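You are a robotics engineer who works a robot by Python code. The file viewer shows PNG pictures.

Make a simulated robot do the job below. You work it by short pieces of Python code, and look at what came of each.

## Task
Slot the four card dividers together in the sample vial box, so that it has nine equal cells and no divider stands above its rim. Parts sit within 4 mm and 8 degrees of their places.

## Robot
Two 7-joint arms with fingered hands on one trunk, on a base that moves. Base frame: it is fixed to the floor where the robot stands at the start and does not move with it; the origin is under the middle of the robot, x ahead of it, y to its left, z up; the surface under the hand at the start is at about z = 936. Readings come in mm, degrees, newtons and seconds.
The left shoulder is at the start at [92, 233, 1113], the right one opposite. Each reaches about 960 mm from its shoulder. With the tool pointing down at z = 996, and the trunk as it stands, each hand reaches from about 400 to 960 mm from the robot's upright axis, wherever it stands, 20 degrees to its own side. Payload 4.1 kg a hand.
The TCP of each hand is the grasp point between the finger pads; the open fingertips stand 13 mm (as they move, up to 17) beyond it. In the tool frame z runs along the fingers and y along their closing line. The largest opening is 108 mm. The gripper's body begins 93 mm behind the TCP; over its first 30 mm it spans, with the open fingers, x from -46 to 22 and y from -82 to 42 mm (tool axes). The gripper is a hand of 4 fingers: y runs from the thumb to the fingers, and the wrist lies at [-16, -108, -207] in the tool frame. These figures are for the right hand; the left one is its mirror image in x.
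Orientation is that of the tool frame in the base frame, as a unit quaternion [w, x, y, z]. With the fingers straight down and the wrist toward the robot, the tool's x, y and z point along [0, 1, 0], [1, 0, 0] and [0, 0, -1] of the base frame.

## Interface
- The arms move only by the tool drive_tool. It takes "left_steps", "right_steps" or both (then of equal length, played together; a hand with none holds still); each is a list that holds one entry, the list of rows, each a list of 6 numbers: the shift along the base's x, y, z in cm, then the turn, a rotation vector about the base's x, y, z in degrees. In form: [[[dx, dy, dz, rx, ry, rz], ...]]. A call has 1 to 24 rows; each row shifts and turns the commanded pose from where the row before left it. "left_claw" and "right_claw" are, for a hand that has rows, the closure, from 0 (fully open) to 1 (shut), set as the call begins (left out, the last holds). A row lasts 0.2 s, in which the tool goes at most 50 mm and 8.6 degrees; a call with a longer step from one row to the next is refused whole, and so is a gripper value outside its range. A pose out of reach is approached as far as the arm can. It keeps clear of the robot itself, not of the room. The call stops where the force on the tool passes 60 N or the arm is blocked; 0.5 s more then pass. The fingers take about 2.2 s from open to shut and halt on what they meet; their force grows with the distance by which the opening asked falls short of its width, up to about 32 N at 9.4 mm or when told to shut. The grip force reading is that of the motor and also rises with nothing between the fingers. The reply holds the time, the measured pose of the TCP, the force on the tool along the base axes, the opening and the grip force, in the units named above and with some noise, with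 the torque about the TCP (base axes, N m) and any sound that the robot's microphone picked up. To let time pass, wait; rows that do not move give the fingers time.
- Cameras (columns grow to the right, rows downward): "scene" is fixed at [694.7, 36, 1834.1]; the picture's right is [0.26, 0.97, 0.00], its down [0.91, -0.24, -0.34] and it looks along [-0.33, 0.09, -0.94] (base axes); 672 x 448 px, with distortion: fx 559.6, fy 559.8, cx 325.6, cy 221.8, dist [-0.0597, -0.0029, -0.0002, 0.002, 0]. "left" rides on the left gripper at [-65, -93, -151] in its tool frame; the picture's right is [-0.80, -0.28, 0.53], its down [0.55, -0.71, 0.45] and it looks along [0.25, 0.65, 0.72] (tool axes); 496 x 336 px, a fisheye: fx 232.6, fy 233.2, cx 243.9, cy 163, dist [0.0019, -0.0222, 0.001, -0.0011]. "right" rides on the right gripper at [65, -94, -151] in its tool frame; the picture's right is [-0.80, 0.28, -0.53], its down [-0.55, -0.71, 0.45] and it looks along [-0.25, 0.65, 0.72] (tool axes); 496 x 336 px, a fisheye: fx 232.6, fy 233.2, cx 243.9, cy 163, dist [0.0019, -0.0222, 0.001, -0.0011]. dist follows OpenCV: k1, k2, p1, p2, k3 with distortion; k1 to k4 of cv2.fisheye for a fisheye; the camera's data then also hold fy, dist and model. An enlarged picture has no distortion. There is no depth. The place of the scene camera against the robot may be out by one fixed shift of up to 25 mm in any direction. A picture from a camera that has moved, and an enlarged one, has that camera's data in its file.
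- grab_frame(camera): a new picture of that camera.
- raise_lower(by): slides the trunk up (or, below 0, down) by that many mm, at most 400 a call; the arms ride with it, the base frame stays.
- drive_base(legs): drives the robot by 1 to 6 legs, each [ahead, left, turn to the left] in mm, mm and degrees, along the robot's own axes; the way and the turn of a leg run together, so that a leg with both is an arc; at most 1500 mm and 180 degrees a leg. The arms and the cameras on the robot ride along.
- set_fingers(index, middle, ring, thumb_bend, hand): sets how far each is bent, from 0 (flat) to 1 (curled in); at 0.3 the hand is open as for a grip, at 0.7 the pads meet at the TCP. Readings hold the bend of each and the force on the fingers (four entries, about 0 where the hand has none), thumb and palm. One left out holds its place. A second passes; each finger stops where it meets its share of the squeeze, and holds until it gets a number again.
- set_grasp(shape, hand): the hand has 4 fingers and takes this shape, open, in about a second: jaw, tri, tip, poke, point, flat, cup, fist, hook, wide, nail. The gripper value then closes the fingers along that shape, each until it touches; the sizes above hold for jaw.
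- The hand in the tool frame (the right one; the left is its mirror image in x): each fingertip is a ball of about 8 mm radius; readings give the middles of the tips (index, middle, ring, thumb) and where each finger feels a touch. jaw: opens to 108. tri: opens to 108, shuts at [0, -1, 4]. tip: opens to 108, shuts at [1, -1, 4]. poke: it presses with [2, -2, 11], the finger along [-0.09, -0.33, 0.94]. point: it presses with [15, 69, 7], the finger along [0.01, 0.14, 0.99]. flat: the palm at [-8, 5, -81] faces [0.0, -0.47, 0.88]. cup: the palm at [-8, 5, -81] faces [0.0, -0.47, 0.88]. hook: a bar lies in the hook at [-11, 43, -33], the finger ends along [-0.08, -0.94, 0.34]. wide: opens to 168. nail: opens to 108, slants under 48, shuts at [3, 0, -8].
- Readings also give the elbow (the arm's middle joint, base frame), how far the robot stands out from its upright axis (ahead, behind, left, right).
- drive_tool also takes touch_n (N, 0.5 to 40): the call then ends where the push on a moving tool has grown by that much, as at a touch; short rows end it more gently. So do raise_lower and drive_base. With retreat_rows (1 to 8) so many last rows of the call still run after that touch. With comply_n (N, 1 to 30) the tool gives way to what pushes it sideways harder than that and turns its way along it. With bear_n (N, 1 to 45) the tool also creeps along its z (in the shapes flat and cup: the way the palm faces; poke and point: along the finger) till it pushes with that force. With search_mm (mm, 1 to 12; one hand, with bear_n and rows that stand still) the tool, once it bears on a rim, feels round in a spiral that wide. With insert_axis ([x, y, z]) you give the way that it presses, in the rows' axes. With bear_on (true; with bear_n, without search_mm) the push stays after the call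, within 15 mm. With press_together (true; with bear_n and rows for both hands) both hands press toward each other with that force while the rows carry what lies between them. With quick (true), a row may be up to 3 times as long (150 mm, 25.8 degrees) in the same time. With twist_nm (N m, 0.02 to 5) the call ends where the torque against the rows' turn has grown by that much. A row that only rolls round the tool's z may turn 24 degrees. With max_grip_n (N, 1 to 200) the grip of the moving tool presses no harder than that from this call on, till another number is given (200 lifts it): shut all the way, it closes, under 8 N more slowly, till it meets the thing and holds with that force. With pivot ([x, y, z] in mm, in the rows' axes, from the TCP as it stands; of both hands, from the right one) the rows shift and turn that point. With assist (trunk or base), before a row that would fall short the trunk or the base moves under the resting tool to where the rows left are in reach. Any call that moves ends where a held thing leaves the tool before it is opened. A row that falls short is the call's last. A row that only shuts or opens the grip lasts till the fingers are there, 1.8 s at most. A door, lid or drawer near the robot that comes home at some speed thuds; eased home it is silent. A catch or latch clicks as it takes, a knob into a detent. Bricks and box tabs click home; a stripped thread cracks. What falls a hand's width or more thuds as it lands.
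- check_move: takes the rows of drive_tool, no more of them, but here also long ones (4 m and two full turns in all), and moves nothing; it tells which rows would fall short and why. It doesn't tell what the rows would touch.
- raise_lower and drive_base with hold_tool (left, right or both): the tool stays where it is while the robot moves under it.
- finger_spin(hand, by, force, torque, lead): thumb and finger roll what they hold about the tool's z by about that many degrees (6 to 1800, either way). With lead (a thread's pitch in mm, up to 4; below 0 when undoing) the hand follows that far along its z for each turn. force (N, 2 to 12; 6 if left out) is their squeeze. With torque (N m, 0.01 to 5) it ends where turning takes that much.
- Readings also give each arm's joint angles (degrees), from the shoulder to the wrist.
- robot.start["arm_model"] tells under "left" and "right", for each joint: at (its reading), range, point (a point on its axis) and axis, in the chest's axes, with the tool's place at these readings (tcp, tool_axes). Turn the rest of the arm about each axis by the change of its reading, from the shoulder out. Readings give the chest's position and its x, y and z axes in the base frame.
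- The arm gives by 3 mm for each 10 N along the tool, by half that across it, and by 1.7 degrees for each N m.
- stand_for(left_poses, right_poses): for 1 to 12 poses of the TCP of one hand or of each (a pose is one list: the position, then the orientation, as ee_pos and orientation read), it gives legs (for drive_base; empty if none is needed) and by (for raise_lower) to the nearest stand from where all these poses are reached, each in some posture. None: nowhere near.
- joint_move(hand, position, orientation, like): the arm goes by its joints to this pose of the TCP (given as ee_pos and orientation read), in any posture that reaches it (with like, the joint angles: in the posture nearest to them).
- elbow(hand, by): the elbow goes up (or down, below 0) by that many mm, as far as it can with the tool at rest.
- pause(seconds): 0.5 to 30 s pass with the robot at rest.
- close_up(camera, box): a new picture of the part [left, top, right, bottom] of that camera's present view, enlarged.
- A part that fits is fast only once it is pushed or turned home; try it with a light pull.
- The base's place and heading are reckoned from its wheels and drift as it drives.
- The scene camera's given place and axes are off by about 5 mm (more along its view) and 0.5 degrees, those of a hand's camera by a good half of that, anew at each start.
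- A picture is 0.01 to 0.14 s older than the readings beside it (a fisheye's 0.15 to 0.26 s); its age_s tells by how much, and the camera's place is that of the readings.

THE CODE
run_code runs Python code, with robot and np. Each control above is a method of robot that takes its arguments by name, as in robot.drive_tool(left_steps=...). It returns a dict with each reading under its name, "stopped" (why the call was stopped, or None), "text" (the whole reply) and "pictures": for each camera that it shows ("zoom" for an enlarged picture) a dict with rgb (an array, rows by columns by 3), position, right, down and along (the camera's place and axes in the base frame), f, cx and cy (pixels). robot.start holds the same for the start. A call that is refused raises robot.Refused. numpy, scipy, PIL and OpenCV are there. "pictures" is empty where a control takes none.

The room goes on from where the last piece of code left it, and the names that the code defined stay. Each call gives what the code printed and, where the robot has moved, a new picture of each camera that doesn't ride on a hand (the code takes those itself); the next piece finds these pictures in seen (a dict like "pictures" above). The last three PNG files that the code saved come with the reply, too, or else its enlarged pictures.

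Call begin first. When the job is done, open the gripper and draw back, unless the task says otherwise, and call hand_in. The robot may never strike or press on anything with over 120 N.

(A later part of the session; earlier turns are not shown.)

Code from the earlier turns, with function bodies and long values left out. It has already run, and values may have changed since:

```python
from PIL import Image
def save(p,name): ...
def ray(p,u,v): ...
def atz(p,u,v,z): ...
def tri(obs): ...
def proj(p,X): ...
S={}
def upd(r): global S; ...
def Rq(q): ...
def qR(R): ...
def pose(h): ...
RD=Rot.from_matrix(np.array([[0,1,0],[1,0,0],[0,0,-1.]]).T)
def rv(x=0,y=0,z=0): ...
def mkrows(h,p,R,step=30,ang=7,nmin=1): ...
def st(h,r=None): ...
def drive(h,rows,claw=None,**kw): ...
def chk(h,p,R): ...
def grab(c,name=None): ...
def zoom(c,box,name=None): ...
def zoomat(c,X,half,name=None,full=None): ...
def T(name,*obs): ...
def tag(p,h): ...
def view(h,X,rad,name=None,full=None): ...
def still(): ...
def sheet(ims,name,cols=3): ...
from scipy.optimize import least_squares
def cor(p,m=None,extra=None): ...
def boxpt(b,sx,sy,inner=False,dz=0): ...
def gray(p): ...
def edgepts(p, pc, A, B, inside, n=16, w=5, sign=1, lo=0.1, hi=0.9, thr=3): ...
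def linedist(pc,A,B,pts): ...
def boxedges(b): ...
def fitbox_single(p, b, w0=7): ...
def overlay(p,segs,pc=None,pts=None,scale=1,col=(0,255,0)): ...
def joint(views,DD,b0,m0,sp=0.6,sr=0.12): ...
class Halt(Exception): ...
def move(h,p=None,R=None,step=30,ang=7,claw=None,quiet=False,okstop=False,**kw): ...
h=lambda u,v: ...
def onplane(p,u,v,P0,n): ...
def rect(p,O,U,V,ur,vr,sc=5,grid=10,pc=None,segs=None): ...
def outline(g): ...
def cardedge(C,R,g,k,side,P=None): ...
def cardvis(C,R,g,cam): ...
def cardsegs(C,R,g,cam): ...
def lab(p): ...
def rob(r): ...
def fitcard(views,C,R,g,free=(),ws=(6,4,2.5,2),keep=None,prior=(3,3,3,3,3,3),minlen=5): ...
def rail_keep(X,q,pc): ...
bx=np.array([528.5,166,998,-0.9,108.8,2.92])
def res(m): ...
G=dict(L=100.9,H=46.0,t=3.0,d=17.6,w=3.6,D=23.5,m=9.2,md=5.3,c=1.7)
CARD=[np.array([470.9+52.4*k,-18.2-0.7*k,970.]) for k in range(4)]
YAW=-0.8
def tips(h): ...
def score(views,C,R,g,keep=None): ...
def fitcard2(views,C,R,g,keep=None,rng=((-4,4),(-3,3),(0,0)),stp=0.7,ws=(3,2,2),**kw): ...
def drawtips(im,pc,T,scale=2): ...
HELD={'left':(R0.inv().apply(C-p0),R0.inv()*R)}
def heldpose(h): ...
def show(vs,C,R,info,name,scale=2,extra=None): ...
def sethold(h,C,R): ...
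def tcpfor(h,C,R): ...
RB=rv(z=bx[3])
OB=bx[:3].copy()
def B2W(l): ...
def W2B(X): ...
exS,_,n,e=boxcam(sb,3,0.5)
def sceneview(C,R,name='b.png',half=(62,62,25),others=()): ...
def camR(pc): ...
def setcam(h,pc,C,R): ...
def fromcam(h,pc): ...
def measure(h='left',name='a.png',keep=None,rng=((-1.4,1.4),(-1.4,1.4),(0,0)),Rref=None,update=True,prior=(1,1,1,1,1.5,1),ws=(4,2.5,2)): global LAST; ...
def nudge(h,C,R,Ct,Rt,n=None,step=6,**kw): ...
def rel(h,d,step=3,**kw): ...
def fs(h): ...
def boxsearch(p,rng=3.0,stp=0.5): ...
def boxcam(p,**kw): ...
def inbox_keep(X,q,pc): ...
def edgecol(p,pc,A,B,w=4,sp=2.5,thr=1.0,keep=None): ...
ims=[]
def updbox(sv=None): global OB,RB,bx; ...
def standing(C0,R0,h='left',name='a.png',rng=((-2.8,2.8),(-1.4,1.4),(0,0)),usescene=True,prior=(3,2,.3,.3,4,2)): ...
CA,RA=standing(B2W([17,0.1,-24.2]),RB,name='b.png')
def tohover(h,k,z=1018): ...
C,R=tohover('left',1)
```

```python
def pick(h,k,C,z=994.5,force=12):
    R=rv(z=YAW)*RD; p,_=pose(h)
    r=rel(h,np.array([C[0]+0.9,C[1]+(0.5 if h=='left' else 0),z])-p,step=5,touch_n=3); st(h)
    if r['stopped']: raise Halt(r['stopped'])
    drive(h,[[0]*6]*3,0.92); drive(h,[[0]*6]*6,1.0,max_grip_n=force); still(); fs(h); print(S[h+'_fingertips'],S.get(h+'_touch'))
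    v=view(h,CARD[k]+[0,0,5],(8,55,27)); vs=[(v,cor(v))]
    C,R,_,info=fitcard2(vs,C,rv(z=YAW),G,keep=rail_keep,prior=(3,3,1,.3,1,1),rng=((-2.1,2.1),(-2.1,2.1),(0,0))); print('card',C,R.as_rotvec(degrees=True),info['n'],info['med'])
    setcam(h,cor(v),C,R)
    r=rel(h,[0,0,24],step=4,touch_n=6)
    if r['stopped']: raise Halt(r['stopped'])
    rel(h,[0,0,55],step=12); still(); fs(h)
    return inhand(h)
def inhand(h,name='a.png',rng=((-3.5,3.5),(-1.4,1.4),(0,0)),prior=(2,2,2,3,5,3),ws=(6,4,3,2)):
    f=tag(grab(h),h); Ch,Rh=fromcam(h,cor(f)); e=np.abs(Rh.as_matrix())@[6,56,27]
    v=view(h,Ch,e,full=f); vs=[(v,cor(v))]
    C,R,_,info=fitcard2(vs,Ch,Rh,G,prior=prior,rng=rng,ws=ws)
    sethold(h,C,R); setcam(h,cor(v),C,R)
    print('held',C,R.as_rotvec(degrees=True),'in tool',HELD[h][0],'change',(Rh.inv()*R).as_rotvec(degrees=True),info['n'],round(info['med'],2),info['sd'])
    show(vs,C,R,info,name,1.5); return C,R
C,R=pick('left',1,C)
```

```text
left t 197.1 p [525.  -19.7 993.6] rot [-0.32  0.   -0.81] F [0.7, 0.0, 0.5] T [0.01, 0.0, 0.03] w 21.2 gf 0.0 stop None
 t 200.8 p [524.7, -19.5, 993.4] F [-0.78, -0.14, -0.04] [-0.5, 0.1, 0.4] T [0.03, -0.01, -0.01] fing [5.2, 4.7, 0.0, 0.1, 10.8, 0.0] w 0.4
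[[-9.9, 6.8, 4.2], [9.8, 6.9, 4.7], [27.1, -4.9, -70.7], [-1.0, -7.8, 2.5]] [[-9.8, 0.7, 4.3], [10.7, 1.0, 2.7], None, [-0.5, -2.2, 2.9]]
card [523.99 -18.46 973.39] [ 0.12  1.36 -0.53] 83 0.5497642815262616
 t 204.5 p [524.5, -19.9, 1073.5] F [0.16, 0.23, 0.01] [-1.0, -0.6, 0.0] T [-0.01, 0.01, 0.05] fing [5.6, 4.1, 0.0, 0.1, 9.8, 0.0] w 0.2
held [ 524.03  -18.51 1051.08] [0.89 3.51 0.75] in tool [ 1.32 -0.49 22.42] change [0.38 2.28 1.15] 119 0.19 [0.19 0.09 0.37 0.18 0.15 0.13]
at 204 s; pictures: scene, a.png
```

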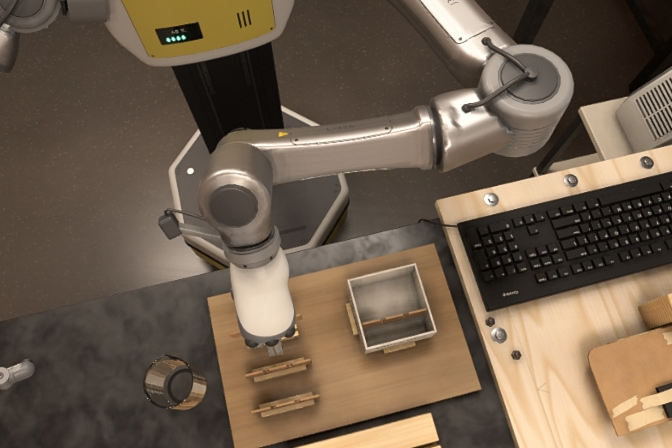

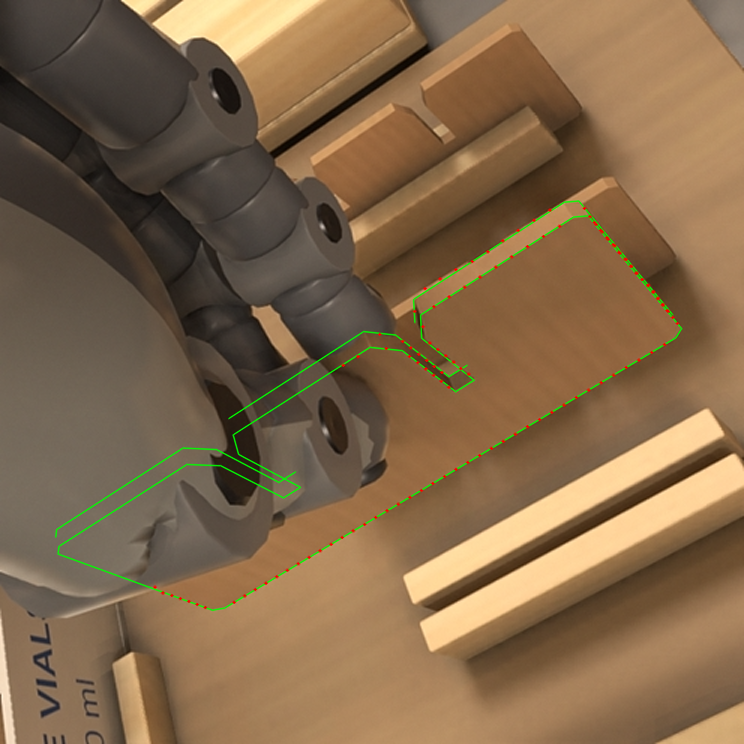

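```python
RT=rv(z=-0.5)*RB
move('left',*tcpfor('left',B2W([-18.1,0,52]),RT),step=20); still()
C,R=measure()
r=nudge('left',C,R,B2W([-18.1,0,27]),RT); still(); fs('left')
C,R=measure(); sv,pc=sceneview(C,R,others=[(CA,RA)])
```

```text
left t 207.1 p [ 510.4  165.3 1073. ] rot [-0.81 -3.4  -3.32] F [0.3, -0.3, 0.1] T [-0.02, 0.01, 0.03] w 0.6 gf 12.0 stop None
cam corr [-0.72 -0.51  0.07  0.04  0.13 -0.02] [19, 11, 24, 24, 17, 12, 16, 24] 0.02
card in box [-21.04   0.18  52.8 ] rot [ 0.1   0.65 -1.67] | pred [-20.33   0.45  52.23] [-0.05  0.27 -0.71] 119 0.59 [0.19 0.08 0.35 0.19 0.16 0.13]
 t 209.7 p [513.2, 166.6, 1045.7] F [-0.52, -0.53, 0.16] [0.0, -0.1, -0.1] T [-0.02, -0.01, 0.0] fing [5.7, 3.7, 0.0, 0.1, 9.3, 0.0] w 0.7
cam corr [-2.01  0.07  0.06  0.01  0.09 -0.07] [14, 9, 24, 24, 16, 9, 21, 24] 0.06
card in box [-17.7    0.39  26.66] rot [ 0.1  -0.68 -0.13] | pred [-17.93   0.26  26.68] [-0.02 -0.18 -0.3 ] 117 0.13 [0.2  0.08 0.34 0.18 0.14 0.12]
at 210 s; pictures: scene, a.png, b.png
```

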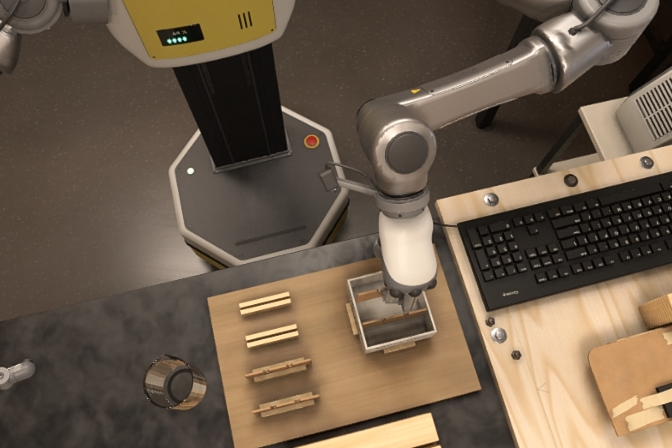

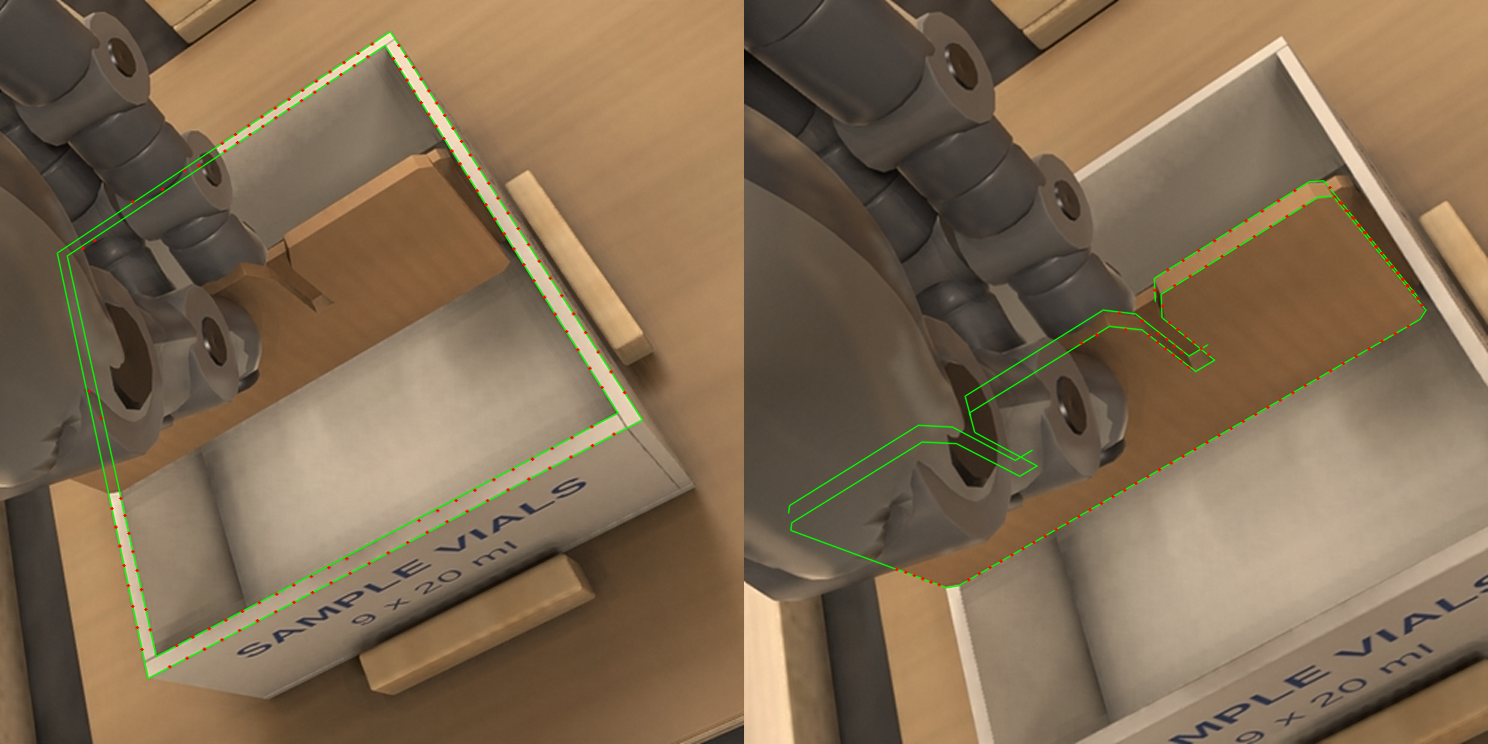

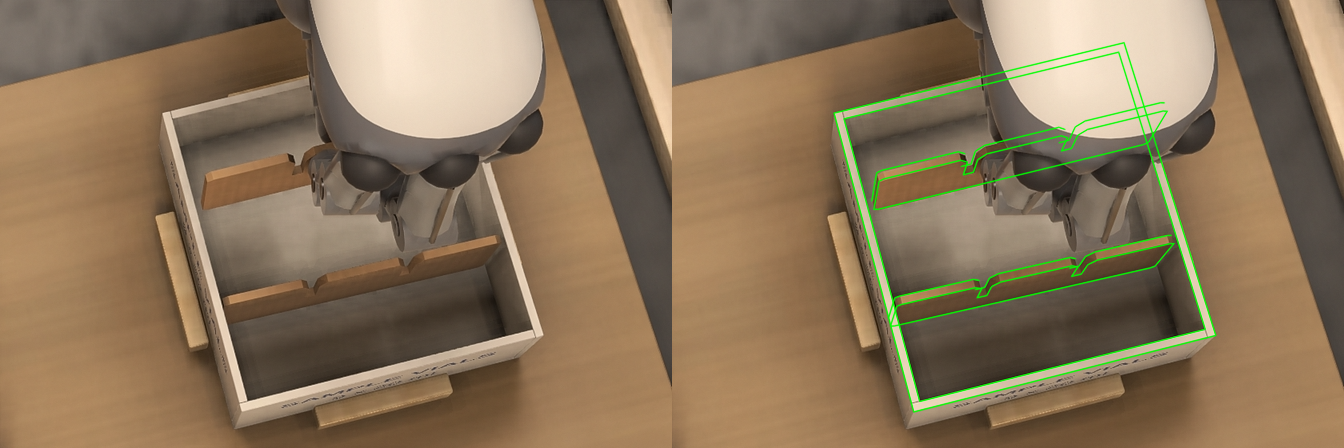

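```python
r=nudge('left',C,R,B2W([-18.1,0,14]),rv(y=-0.2)*RT,step=1.5,touch_n=2.5); print(r['stopped']); fs('left')
if r['stopped']: raise Halt('x')
r=rel('left',[0,0,-29],step=3,touch_n=2); print(r['stopped']); still(); fs('left')
C,R=measure(keep=inbox_keep)
chk('right',[640,0,1085],rv(x=45)*RD)
upd(robot.set_grasp(shape='tri',hand='right'))
move('right',[640,-120,1160],rv(x=50)*RD,claw=0.8); print(S['right_joint angles'])
move('right',[640,0,1085],rv(x=45)*RD,touch_n=8); print(S['right_joint angles']); still()
vr=view('right',B2W([0,0,5]),(50,30,20),'b.png')
```

```text
None
 t 212.0 p [514.0, 165.7, 1034.4] F [-0.52, -0.53, 0.16] [0.3, -0.1, 0.3] T [0.01, -0.02, 0.0] fing [5.6, 3.8, 0.0, 0.0, 9.2, 0.0] w 0.1
None
 t 215.0 p [512.9, 166.8, 1005.5] F [0.24, 0.26, -0.08] [0.2, -0.6, -0.1] T [0.0, -0.01, -0.03] fing [5.4, 4.0, 0.0, 0.1, 9.5, 0.0] w 0.1
cam corr [-0.7  -0.29 -2.02  0.01  0.05 -0.06] [12, 6, 24, 24, 10, 5, 24, 24] 0.02
card in box [-17.99   0.26 -15.71] rot [ 0.65  0.03 -1.49] | pred [-18.39   0.34 -15.63] [ 0.32 -0.16 -0.6 ] 85 0.1 [0.33 0.23 0.56 0.55 0.19 0.3 ]
every row is in reach
right fingertips at the last pose, as now bent (base frame): [[698.0, 10.0, 1089.0], [698.0, -4.0, 1076.0], [699.0, -19.0, 1066.0], [580.0, -2.0, 1078.0]]
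right t 218.3 p [ 640.  -119.1 1160.9] rot [50.2  -0.17  0.08] F [-0.2, 0.4, -1.2] T [0.02, 0.0, 0.01] w 19.4 gf 0.0 stop None
[63.5, 59.1, -43.9, 85.4, -86.4, 46.4, -130.3]
right t 224.6 p [ 640.1    1.  1083.6] rot [44.82  0.08 -0.25] F [-0.1, -0.3, 0.1] T [-0.01, 0.0, 0.0] w 21.2 gf 0.2 stop None
[69.1, 46.9, -53.5, 85.9, -107.0, 45.0, -112.3]
at 225 s; pictures: scene, a.png, b.png
```

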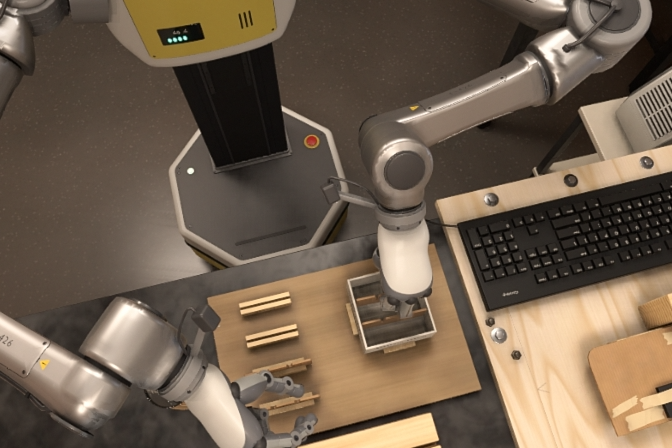

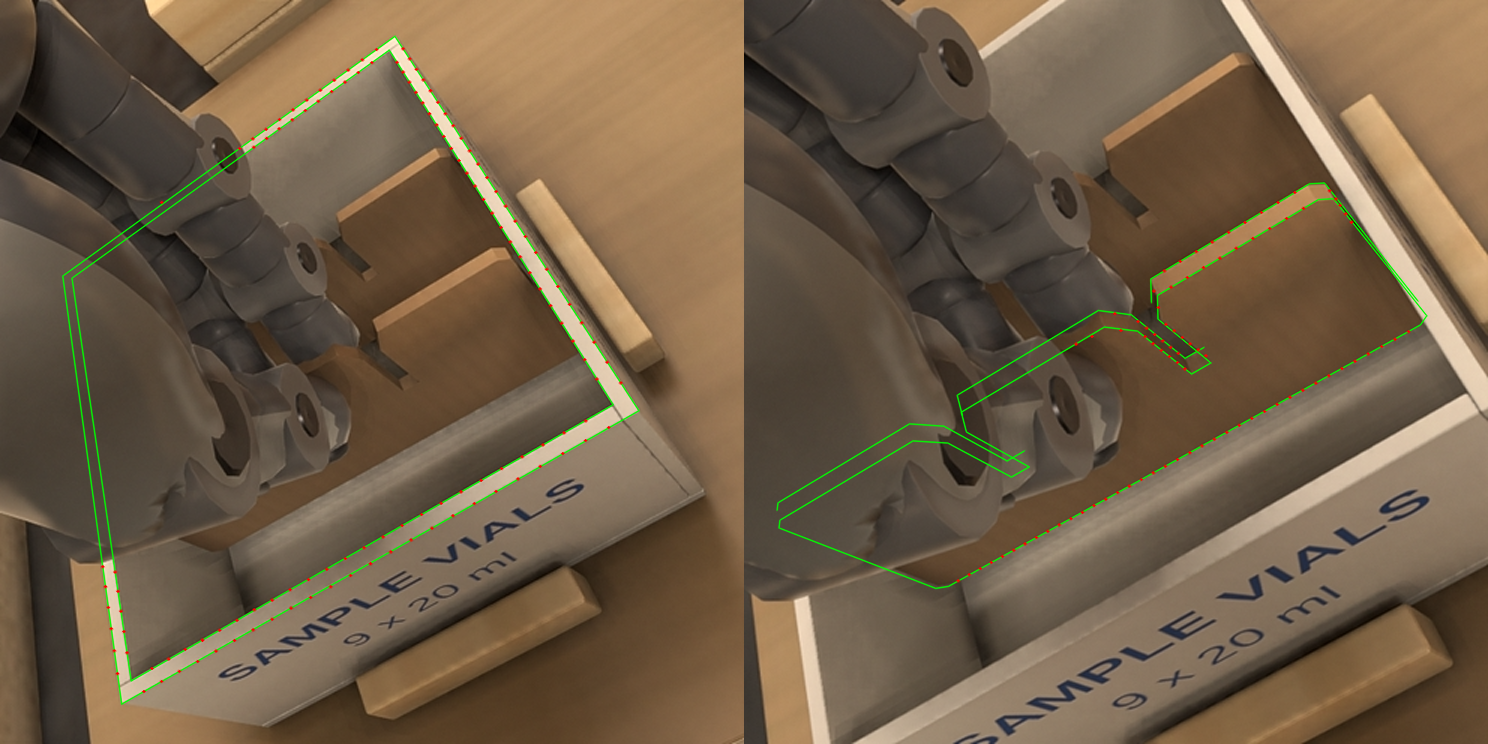

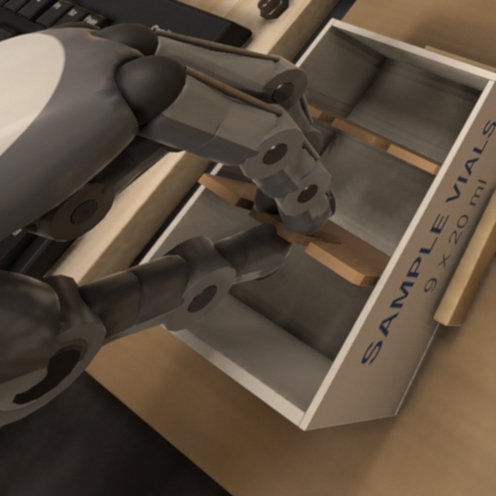

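```python
r=nudge('left',C,R,B2W([-18.1,0.1,-20]),rv(z=-0.3)*RT,step=1.5,touch_n=2); print(r['stopped']); still(); fs('left')
def side(name='b.png'):
    f=grab('right'); vb=view('right',B2W([0,0,-5]),(58,58,8),full=f); ex,pts,n,e=boxcam(vb); print('R cam corr',ex,n,e)
    vr=view('right',B2W([0,9,8]),(42,12,18),full=f); pc=cor(vr,None,ex)
    sheet([rect(vr,B2W([0,9,0]),RB.apply([1,0,0]),[0,0,1],(-55,45),(-25,45),8,pc=pc)],name)
side()
r=rel('left',[0,0,-7],step=0.5,touch_n=1.5); print(r['stopped']); still(); fs('left')
r=drive('left',[[0]*6]*4,1.0,max_grip_n=3); print(r['stopped']); still(); fs('left'); print(S['left_fingertips'])
C,R=measure(keep=inbox_keep,prior=(2,1,1,1,3,2)); side('c.png')
```

```text
None
 t 227.5 p [512.8, 165.2, 999.5] F [-0.19, 0.36, -0.03] [0.4, 0.0, -0.1] T [0.01, 0.0, -0.02] fing [5.2, 4.3, 0.0, 0.0, 9.6, 0.0] w 0.1
R cam corr [ 1.15 -0.15 -0.18 -0.02 -0.01  0.15] [24, 16, 17, 24, 24, 16, 17, 24] 0.24262033516239773
stopped in row 11 (left hand): the force on the tool changed by as much as was asked; the commanded pose now lies on the row's line, as far along as the tool got
 t 230.7 p [513.3, 166.4, 996.7] F [0.07, -0.57, 1.32] [-0.1, 0.6, 1.4] T [0.04, 0.01, -0.03] fing [5.2, 4.8, 0.0, 0.0, 9.8, 0.0] w 0.5
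None
 t 232.6 p [513.2, 166.4, 996.6] F [-0.1, -0.42, 1.02] [-0.6, -1.3, 1.3] T [-0.01, -0.01, -0.02] fing [1.7, 1.1, 0.1, 0.1, 2.8, 0.0] w 1.2
[[-10.3, 6.7, 4.3], [10.2, 7.2, 3.5], [26.7, -7.6, -66.1], [-1.3, -8.8, 2.9]]
cam corr [-0.57  1.44 -0.63  0.02  0.02  0.04] [11, 5, 23, 24, 15, 4, 24, 24] 0.01
card in box [-17.15   0.89 -23.49] rot [ 0.35 -0.31 -0.21] | pred [-16.83   0.61 -23.99] [-0.48 -0.04 -0.94] 59 0.21 [0.33 0.22 0.55 0.57 0.27 0.44]
R cam corr [ 1.21  0.53 -0.2  -0.01 -0.02  0.08] [24, 17, 16, 24, 24, 16, 16, 24] 0.24517656923568304
at 233 s; pictures: scene, b.png, a.png, c.png
```

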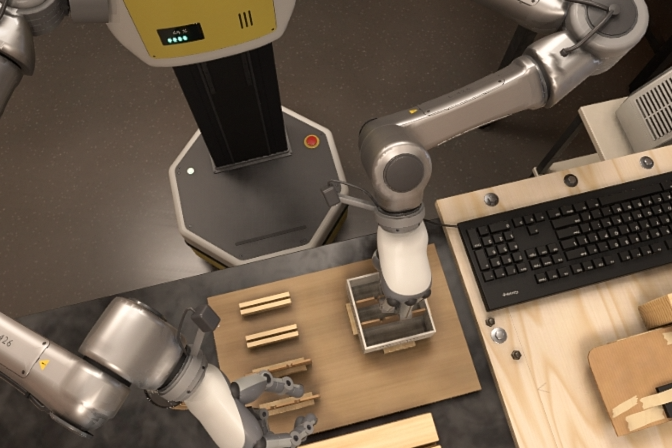

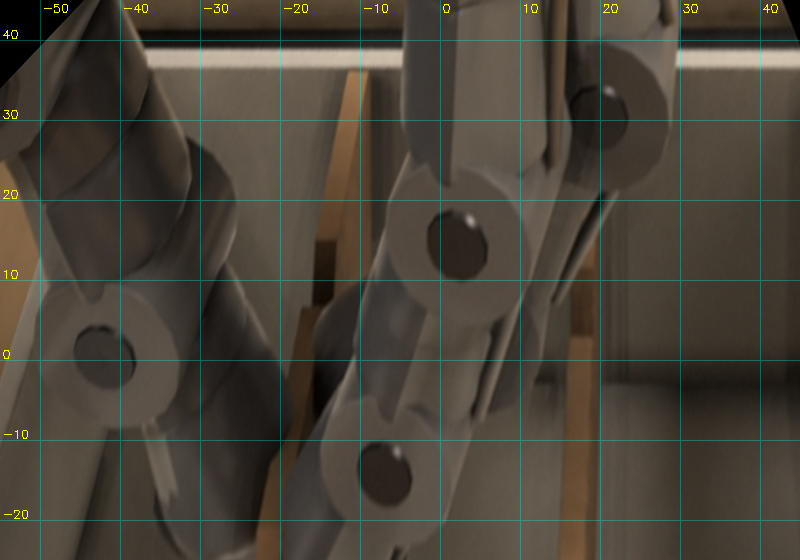

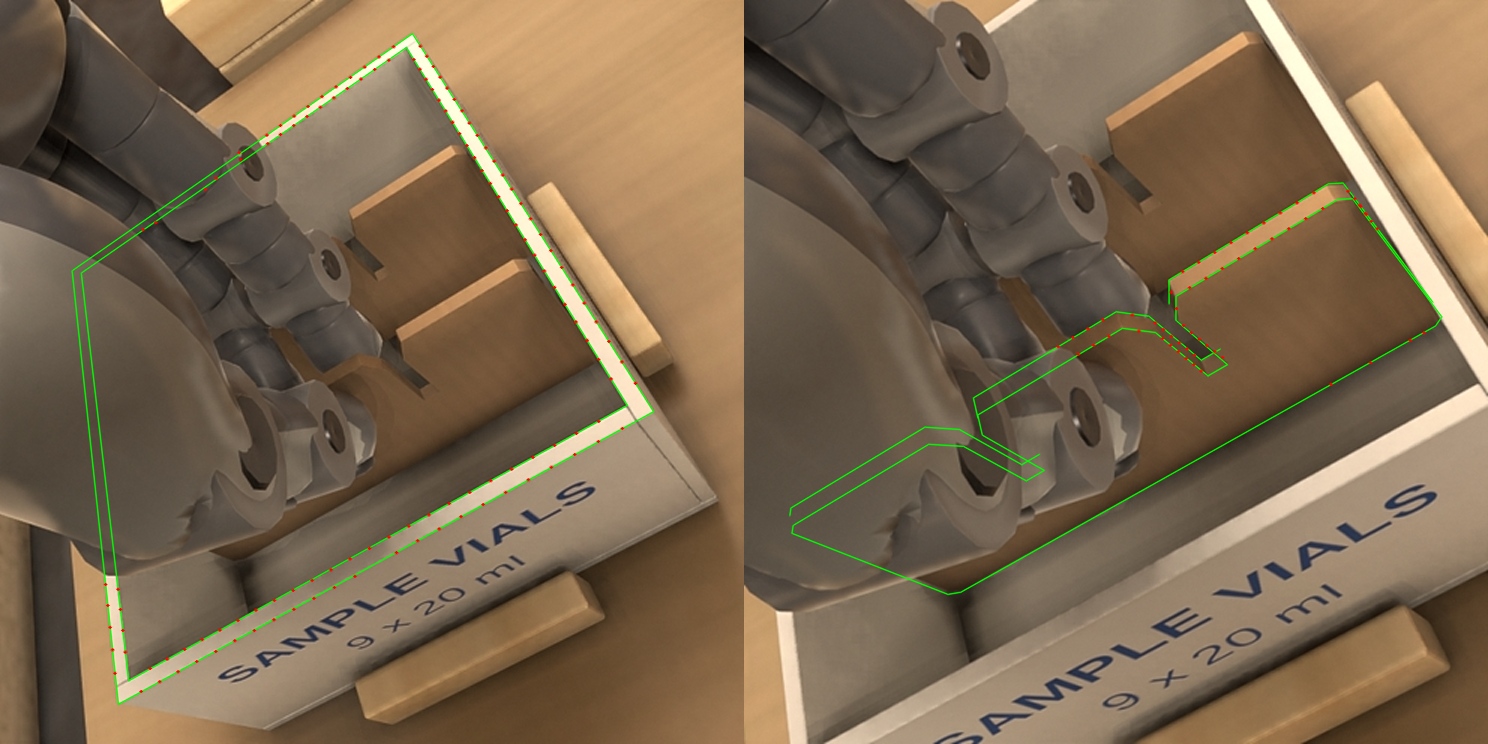

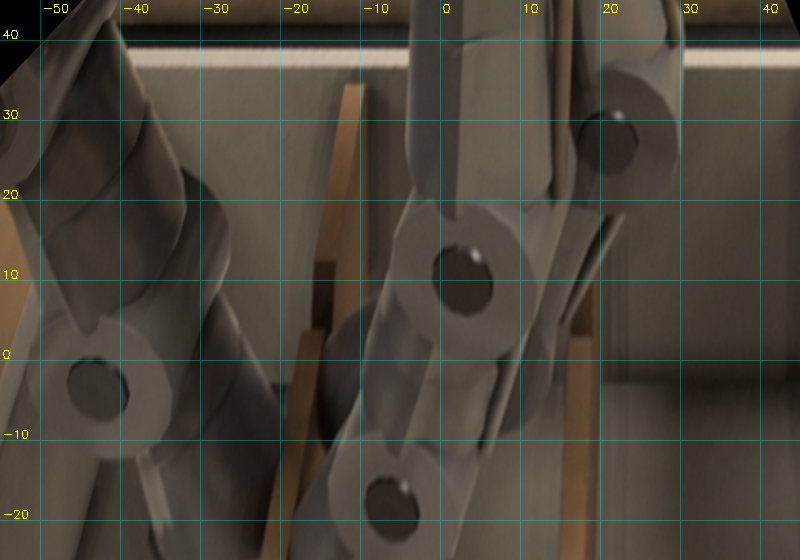

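```python
r=drive('left',[[0]*6]*5,0.93); print(r['stopped']); still(); fs('left'); print(S['left_fingertips'],S.get('left_touch'))
updbox()
CB,RBc=standing(B2W([-17.3,0.5,-24.1]),RB,name='a.png')
CA,RA=standing(B2W([17.1,0.1,-24.1]),RB,name='b.png')
side('c.png')
```

```text
None
 t 235.2 p [513.3, 166.5, 996.2] F [0.12, 0.06, -0.35] [0.0, 0.3, 0.1] T [0.01, -0.02, 0.0] fing [0.0, 0.0, 0.0, 0.1, 0.0, 0.0] w 6.5
[[-10.3, 11.1, 4.0], [9.2, 11.3, 3.6], [27.2, -8.0, -60.4], [-0.7, -11.3, 3.6]] [[-10.4, 1.0, 4.0], [10.4, -0.1, 3.3], None, [-0.1, -3.0, 2.4]]
box [529.45 165.12 998.    -1.07 108.8    2.92] 132 [24, 11, 11, 24, 24, 11, 11, 24]
cam corr [-1.2   0.72 -0.58  0.02  0.02 -0.06] [13, 4, 24, 24, 10, 4, 24, 24] 0.01
card in box [-16.59   0.94 -24.09] rot [-0.01  0.08 -0.48] 110 0.1 [0.1  0.09 0.13 0.21 0.14 0.17]
cam corr [-1.2   0.72 -0.62  0.03  0.02 -0.06] [13, 4, 24, 24, 10, 4, 24, 24] 0.01
card in box [ 17.42  -0.02 -24.02] rot [ 0.04  0.53 -1.1 ] 137 0.12 [0.04 0.09 0.14 0.21 0.11 0.08]
R cam corr [ 0.48 -0.3  -0.13 -0.02  0.02  0.  ] [24, 19, 14, 24, 24, 18, 13, 24] 0.24150113460277514
at 236 s; pictures: scene, c.png
```

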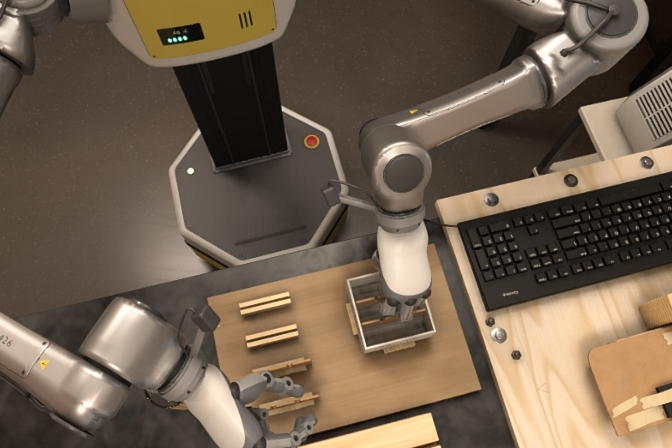

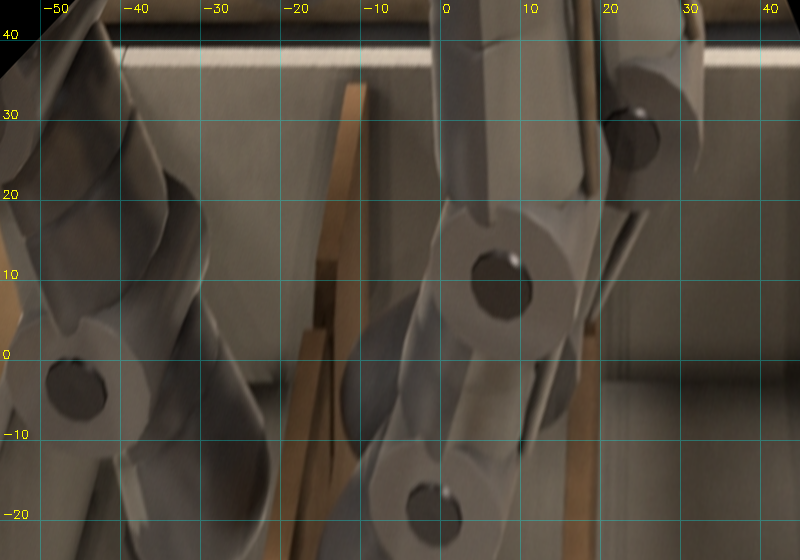

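```python
rel('left',[0,0,10],step=1.5); rel('left',[0,0,60],step=8); still(); fs('left')
updbox()
CB,RBc=standing(B2W([-16.6,0.9,-24.1]),RB,name='a.png')
CA,RA=standing(B2W([17.4,0.,-24.1]),RB,name='b.png')
sv,pc=sceneview(None,None,'c.png',others=[(CA,RA),(CB,RBc)])
move('left',[540,260,1200],RD)
```

```text
t 240.1 p [511.9, 166.2, 1066.2] F [0.22, 0.35, -0.33] [0.2, -0.9, -0.2] T [0.02, 0.0, -0.02] fing [0.0, 0.0, 0.0, 0.0, 0.0, 0.0] w 6.5
box [529.43 165.12 998.    -1.07 108.8    2.92] 152 [24, 13, 13, 24, 24, 14, 15, 24]
cam corr [-0.02  0.21  0.11 -0.02  0.02 -0.  ] [19, 12, 24, 24, 17, 14, 24, 24] 0.03
card in box [-16.59   0.94 -24.07] rot [-0.03  0.07 -0.49] 176 0.12 [0.06 0.06 0.13 0.19 0.13 0.09]
cam corr [-0.03  0.19  0.11 -0.02  0.02  0.  ] [19, 12, 24, 24, 17, 14, 24, 24] 0.02
card in box [ 17.22   0.01 -24.12] rot [ 0.01  0.05 -1.1 ] 195 0.08 [0.04 0.07 0.09 0.17 0.1  0.06]
left t 241.8 p [ 541.2  260.3 1199.9] rot [ 0.08 -0.08  0.32] F [0.3, 0.8, 0.8] T [0.0, 0.01, 0.01] w 6.5 gf 0.0 stop None
at 242 s; pictures: scene, c.png
```

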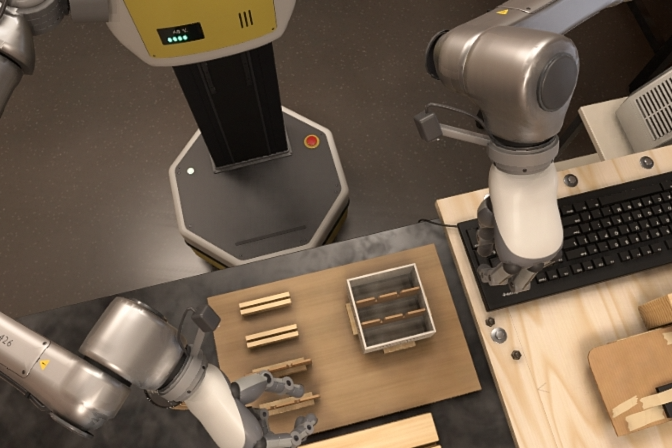

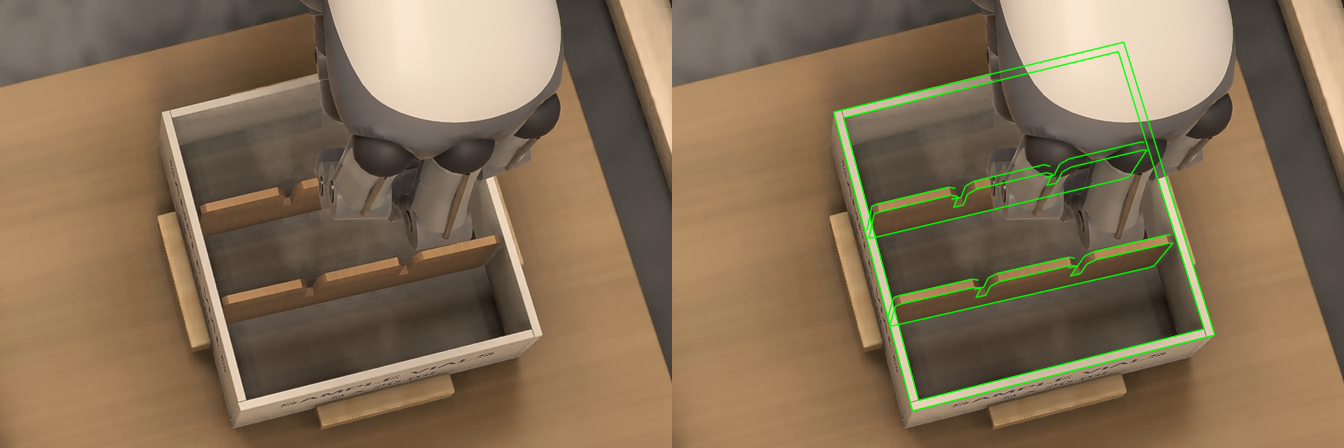

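```python
move('right',[600,-30,1110],rv(x=20)*RD)
C,R=tohover('right',2); print(S['right_joint angles'])
```

```text
right t 243.7 p [ 600.5  -32.7 1110.6] rot [19.87  0.   -0.24] F [0.1, 0.1, 0.9] T [0.0, 0.0, -0.01] w 21.3 gf 0.1 stop None
right t 244.8 p [ 574.5  -17.4 1065.4] rot [ 0.41  0.24 -0.32] F [-0.6, -1.4, 0.0] T [0.04, -0.03, -0.02] w 21.3 gf 0.1 stop None
right t 246.8 p [ 576.2  -19.8 1017.8] rot [-0.41 -0.08 -0.81] F [0.6, 0.4, -0.1] T [-0.01, -0.01, -0.02] w 21.3 gf 0.0 stop None
card [572.88 -19.5  971.55] [ 0.12 -0.39 -0.79] 87 0.21782173911985978
tips [[ 595.43  -11.   1014.16]
 [ 593.57  -29.47 1014.39]
 [ 557.1   -20.15 1014.98]]
[86.7, 40.2, -72.4, 94.0, -122.2, 79.6, -105.0]
at 247 s; pictures: scene, c.png
```

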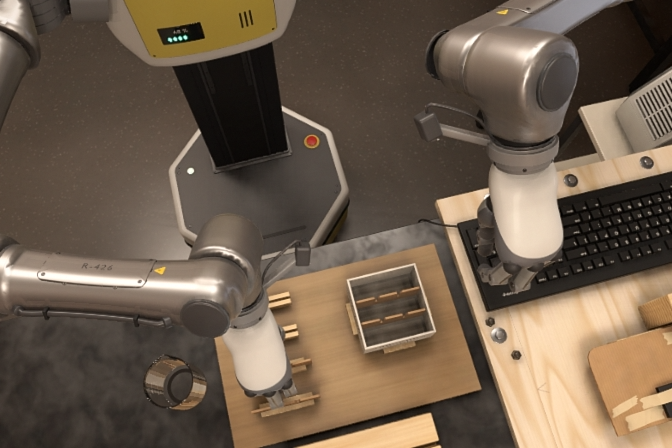

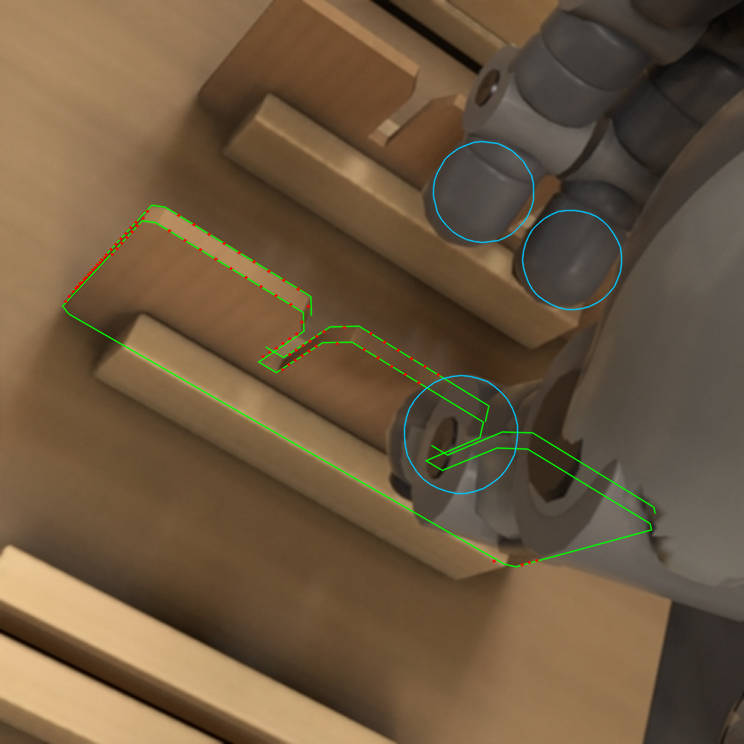

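```python
def pick(h,k,C,z=994.5,force=12,dx=0.9):
    R=rv(z=YAW)*RD; p,_=pose(h)
    r=rel(h,np.array([C[0]+dx,C[1]+(0.5 if h=='left' else 0),z])-p,step=5,touch_n=3); st(h)
    if r['stopped']: raise Halt(r['stopped'])
    drive(h,[[0]*6]*3,0.92); drive(h,[[0]*6]*6,1.0,max_grip_n=force); still(); fs(h); print(S[h+'_fingertips'],S.get(h+'_touch'))
    v=view(h,CARD[k]+[0,0,5],(8,55,27)); vs=[(v,cor(v))]
    C,R,_,info=fitcard2(vs,C,rv(z=YAW),G,keep=rail_keep,prior=(3,3,1,.3,1,1),rng=((-2.1,2.1),(-2.1,2.1),(0,0))); print('card',C,R.as_rotvec(degrees=True),info['n'],info['med'])
    setcam(h,cor(v),C,R)
    r=rel(h,[0,0,24],step=4,touch_n=6)
    if r['stopped']: raise Halt(r['stopped'])
    rel(h,[0,0,55],step=12); still(); fs(h)
    return inhand(h)
C,R=pick('right',2,C,z=991.5,dx=2.7)
HO=np.array([580,10,1200.])
print(tcpfor('right',HO,rv(x=90)))
chk('right',*tcpfor('right',HO,rv(x=90)))
chk('left',HO+[0,90,0],rv(x=-90)*RD)
```

```text
right t 248.9 p [575.5 -20.5 989.8] rot [-0.41 -0.08 -0.81] F [-0.2, 0.3, 0.4] T [-0.02, 0.01, 0.0] w 21.3 gf 0.0 stop None
 t 252.8 p [575.1, -20.4, 990.3] F [-1.66, -0.01, 0.77] [-1.5, 0.1, 0.8] T [-0.03, -0.02, 0.05] fing [3.5, 4.8, 0.1, 0.0, 9.8, 0.0] w 5.0
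[[9.1, 7.7, 3.1], [-9.3, 7.4, 2.9], [-27.3, -3.9, -71.5], [1.2, -7.1, 2.1]] [[7.9, 1.8, 3.6], [-9.2, 2.3, 3.0], None, [1.4, -0.9, 2.1]]
card [572.9  -21.04 971.91] [-0.15  0.6  -1.44] 83 0.3492852527127541
 t 256.5 p [577.1, -20.1, 1070.5] F [0.3, 0.08, -0.02] [0.1, 0.1, 0.0] T [-0.02, 0.03, 0.02] fing [4.3, 3.9, 0.0, 0.1, 8.3, 0.0] w 4.8
held [ 574.58  -19.45 1048.32] [-0.94  0.8  -6.77] in tool [ 0.77 -2.56 22.17] change [-0.85  0.22 -5.38] 112 0.14 [0.17 0.08 0.33 0.19 0.17 0.13]
(array([ 582.29,  -12.2 , 1199.27]), Rotation.from_matrix(array([[-0.1 ,  0.99,  0.02],
                            [-0.01, -0.02,  1.  ],
                            [ 0.99,  0.1 ,  0.01]])))
every row is in reach
right fingertips at the last pose, as now bent (base frame): [[590.0, -8.0, 1208.0], [589.0, -9.0, 1190.0], [579.0, -83.0, 1171.0], [574.0, -10.0, 1199.0]]
every row is in reach
left fingertips at the last pose, as now bent (base frame): [[592.0, 95.0, 1210.0], [592.0, 95.0, 1190.0], [573.0, 159.0, 1173.0], [569.0, 96.0, 1200.0]]
at 257 s; pictures: scene, a.png
```

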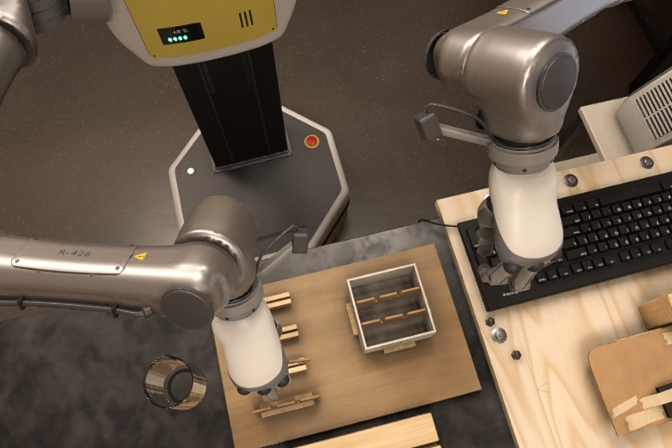

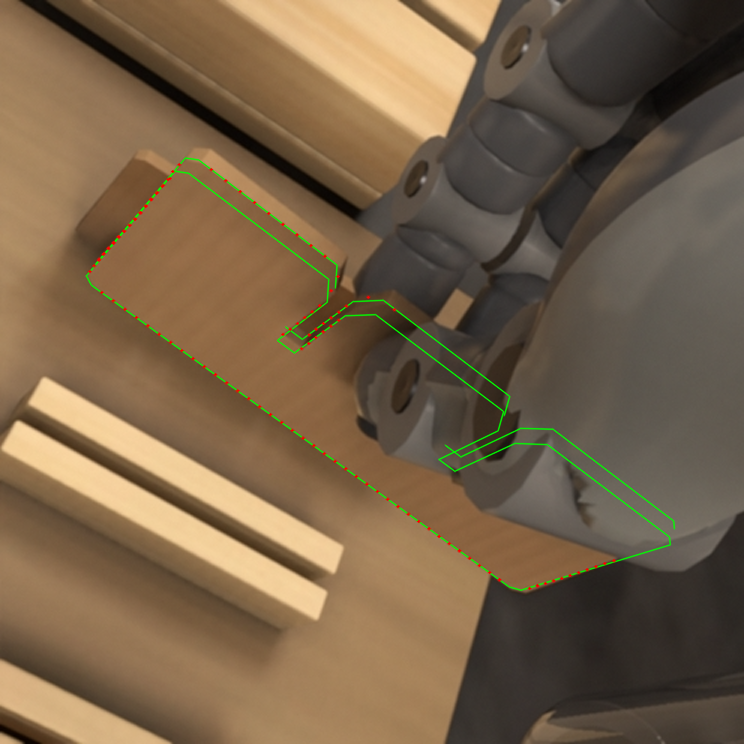

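```python
def fitcard3(views,C,R,g,keep=None,tilts=(-6,-3,0,3,6),**kw):
    out=[]
    for tl in tilts:
        for hz in (-g['H']/2,g['H']/2):
            Ri=R*rv(y=tl); Ci=C+R.apply([0,0,hz])-Ri.apply([0,0,hz])
            try: c,r,_,info=fitcard(views,Ci,Ri,g,keep=keep,ws=(5,3,2),**kw)
            except Exception as e: continue
            out.append((score(views,c,r,g,keep),c,r,info))
            if tl==0: break
    out.sort(key=lambda a:-a[0]); print('scores',[int(o[0]) for o in out])
    return out[0][1],out[0][2],g,out[0][3]
def inhand(h,name='a.png',rng=((-3.5,3.5),(-1.4,1.4),(0,0)),prior=(3,2,3,3,5,4),ws=(6,4,3,2)):
    f=tag(grab(h),h); Ch,Rh=fromcam(h,cor(f)); e=np.abs(Rh.as_matrix())@[6,56,27]
    v=view(h,Ch,e,full=f); vs=[(v,cor(v))]
    C,R,_,info=fitcard2(vs,Ch,Rh,G,prior=prior,rng=rng,ws=ws)
    C,R,_,info=fitcard3(vs,C,R,G,prior=prior)
    sethold(h,C,R); setcam(h,cor(v),C,R)
    print('held',C,R.as_rotvec(degrees=True),'in tool',HELD[h][0],'change',(Rh.inv()*R).as_rotvec(degrees=True),info['n'],round(info['med'],2),info['sd'])
    show(vs,C,R,info,name,1.5); return C,R
C,R=inhand('right')
```

```text
scores [7349, 6914, 6912, 6862, 6810, 6372, 5420, 3554, 3552]
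held [ 574.65  -19.41 1050.56] [-0.5   3.94 -6.72] in tool [ 0.8  -2.49 19.93] change [0.25 3.16 0.07] 120 0.1 [0.2  0.06 0.31 0.19 0.16 0.14]
at 257 s; pictures: a.png
```

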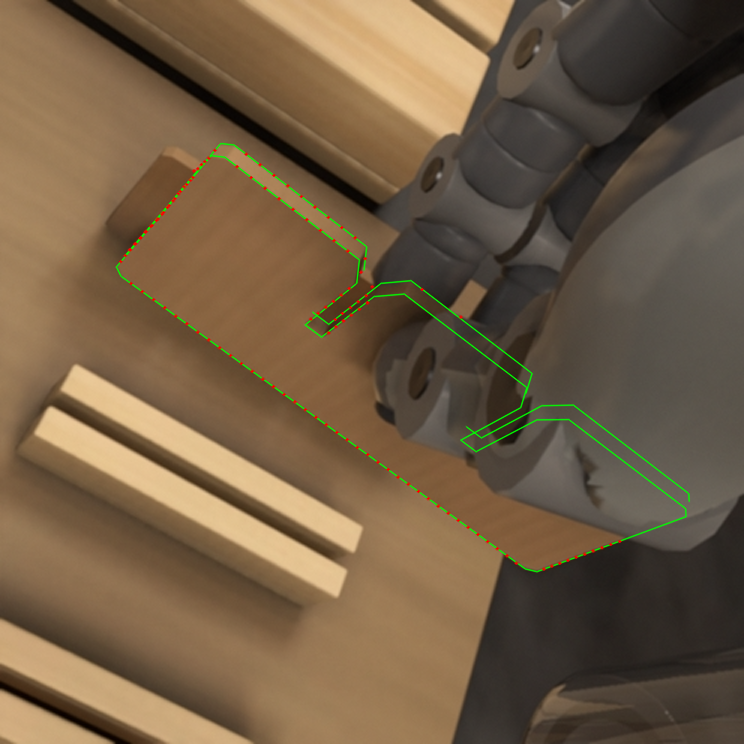

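```python
RH=rv(x=90)
move('right',[580,-20,1160],None)
move('right',*tcpfor('right',HO,RH),ang=5); print(S['right_joint angles'],S['right_elbow'])
RLH=rv(x=-90)*RD
move('left',HO+[0,150,20],RLH,claw=0.72); print(S['left_joint angles'],S['left_elbow'])
move('left',HO+[0,75,0],RLH,step=15,touch_n=5); still()
Cr,Rr=inhand('right','a.png')
v=view('left',HO,(8,32,60)); vs=[(v,cor(v))]
C,R,_,info=fitcard2(vs,Cr,Rr,G,rng=((-5,5),(-5,5),(0,0)),stp=1,prior=(3,3,3,2,2,2),ws=(4,3,2)); C,R,_,info=fitcard3(vs,C,R,G,prior=(3,3,3,2,2,2),tilts=(-3,0,3))
print('left sees',C,(R*RH.inv()).as_rotvec(degrees=True),info['n'],info['med'],'right sees',Cr,(Rr*RH.inv()).as_rotvec(degrees=True))
show(vs,C,R,info,'b.png',1.5)
```

```text
right t 257.6 p [ 580.9  -19.3 1160.1] rot [-0.41  0.08 -0.81] F [0.2, -0.8, -0.1] T [-0.02, 0.01, 0.01] w 4.8 gf 11.8 stop None
right t 262.7 p [ 580.8  -11.4 1198.5] rot [90.15 -8.11  1.35] F [0.1, -0.2, -0.4] T [0.0, 0.0, 0.03] w 3.7 gf 11.8 stop None
[48.7, 49.0, -36.6, 101.8, -112.2, 13.4, -92.4] [275.6, -475.0, 1084.7]
left t 266.5 p [ 580.2  161.1 1219.7] rot [-89.77   0.36  -0.18] F [0.6, 0.3, -0.4] T [0.02, 0.0, 0.01] w 30.0 gf 0.0 stop None
[52.9, 76.4, -48.1, 118.6, 99.8, -2.8, 78.7] [190.1, 572.7, 1207.3]
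left t 270.9 p [ 579.9   85.  1201.3] rot [-90.     0.     0.18] F [0.4, 1.0, -0.5] T [-0.01, -0.01, -0.01] w 30.0 gf 0.1 stop None
scores [4216, 3716, 3568, 3120, 3068, 2485, 2467, 2111, 2090]
held [ 579.57   12.87 1197.85] [88.91 -1.55 -1.19] in tool [-0.44 -3.11 24.21] change [-1.12 -1.47  0.32] 113 0.34 [0.2  0.07 0.35 0.2  0.18 0.14]
scores [7110, 5072, 4320, 3838, 3714]
left sees [ 581.28   11.18 1196.38] [ 0.47 -0.57  0.87] 130 0.3282036483335107 right sees [ 579.57   12.87 1197.85] [-1.08 -0.23 -1.75]
at 271 s; pictures: scene, a.png, b.png
```

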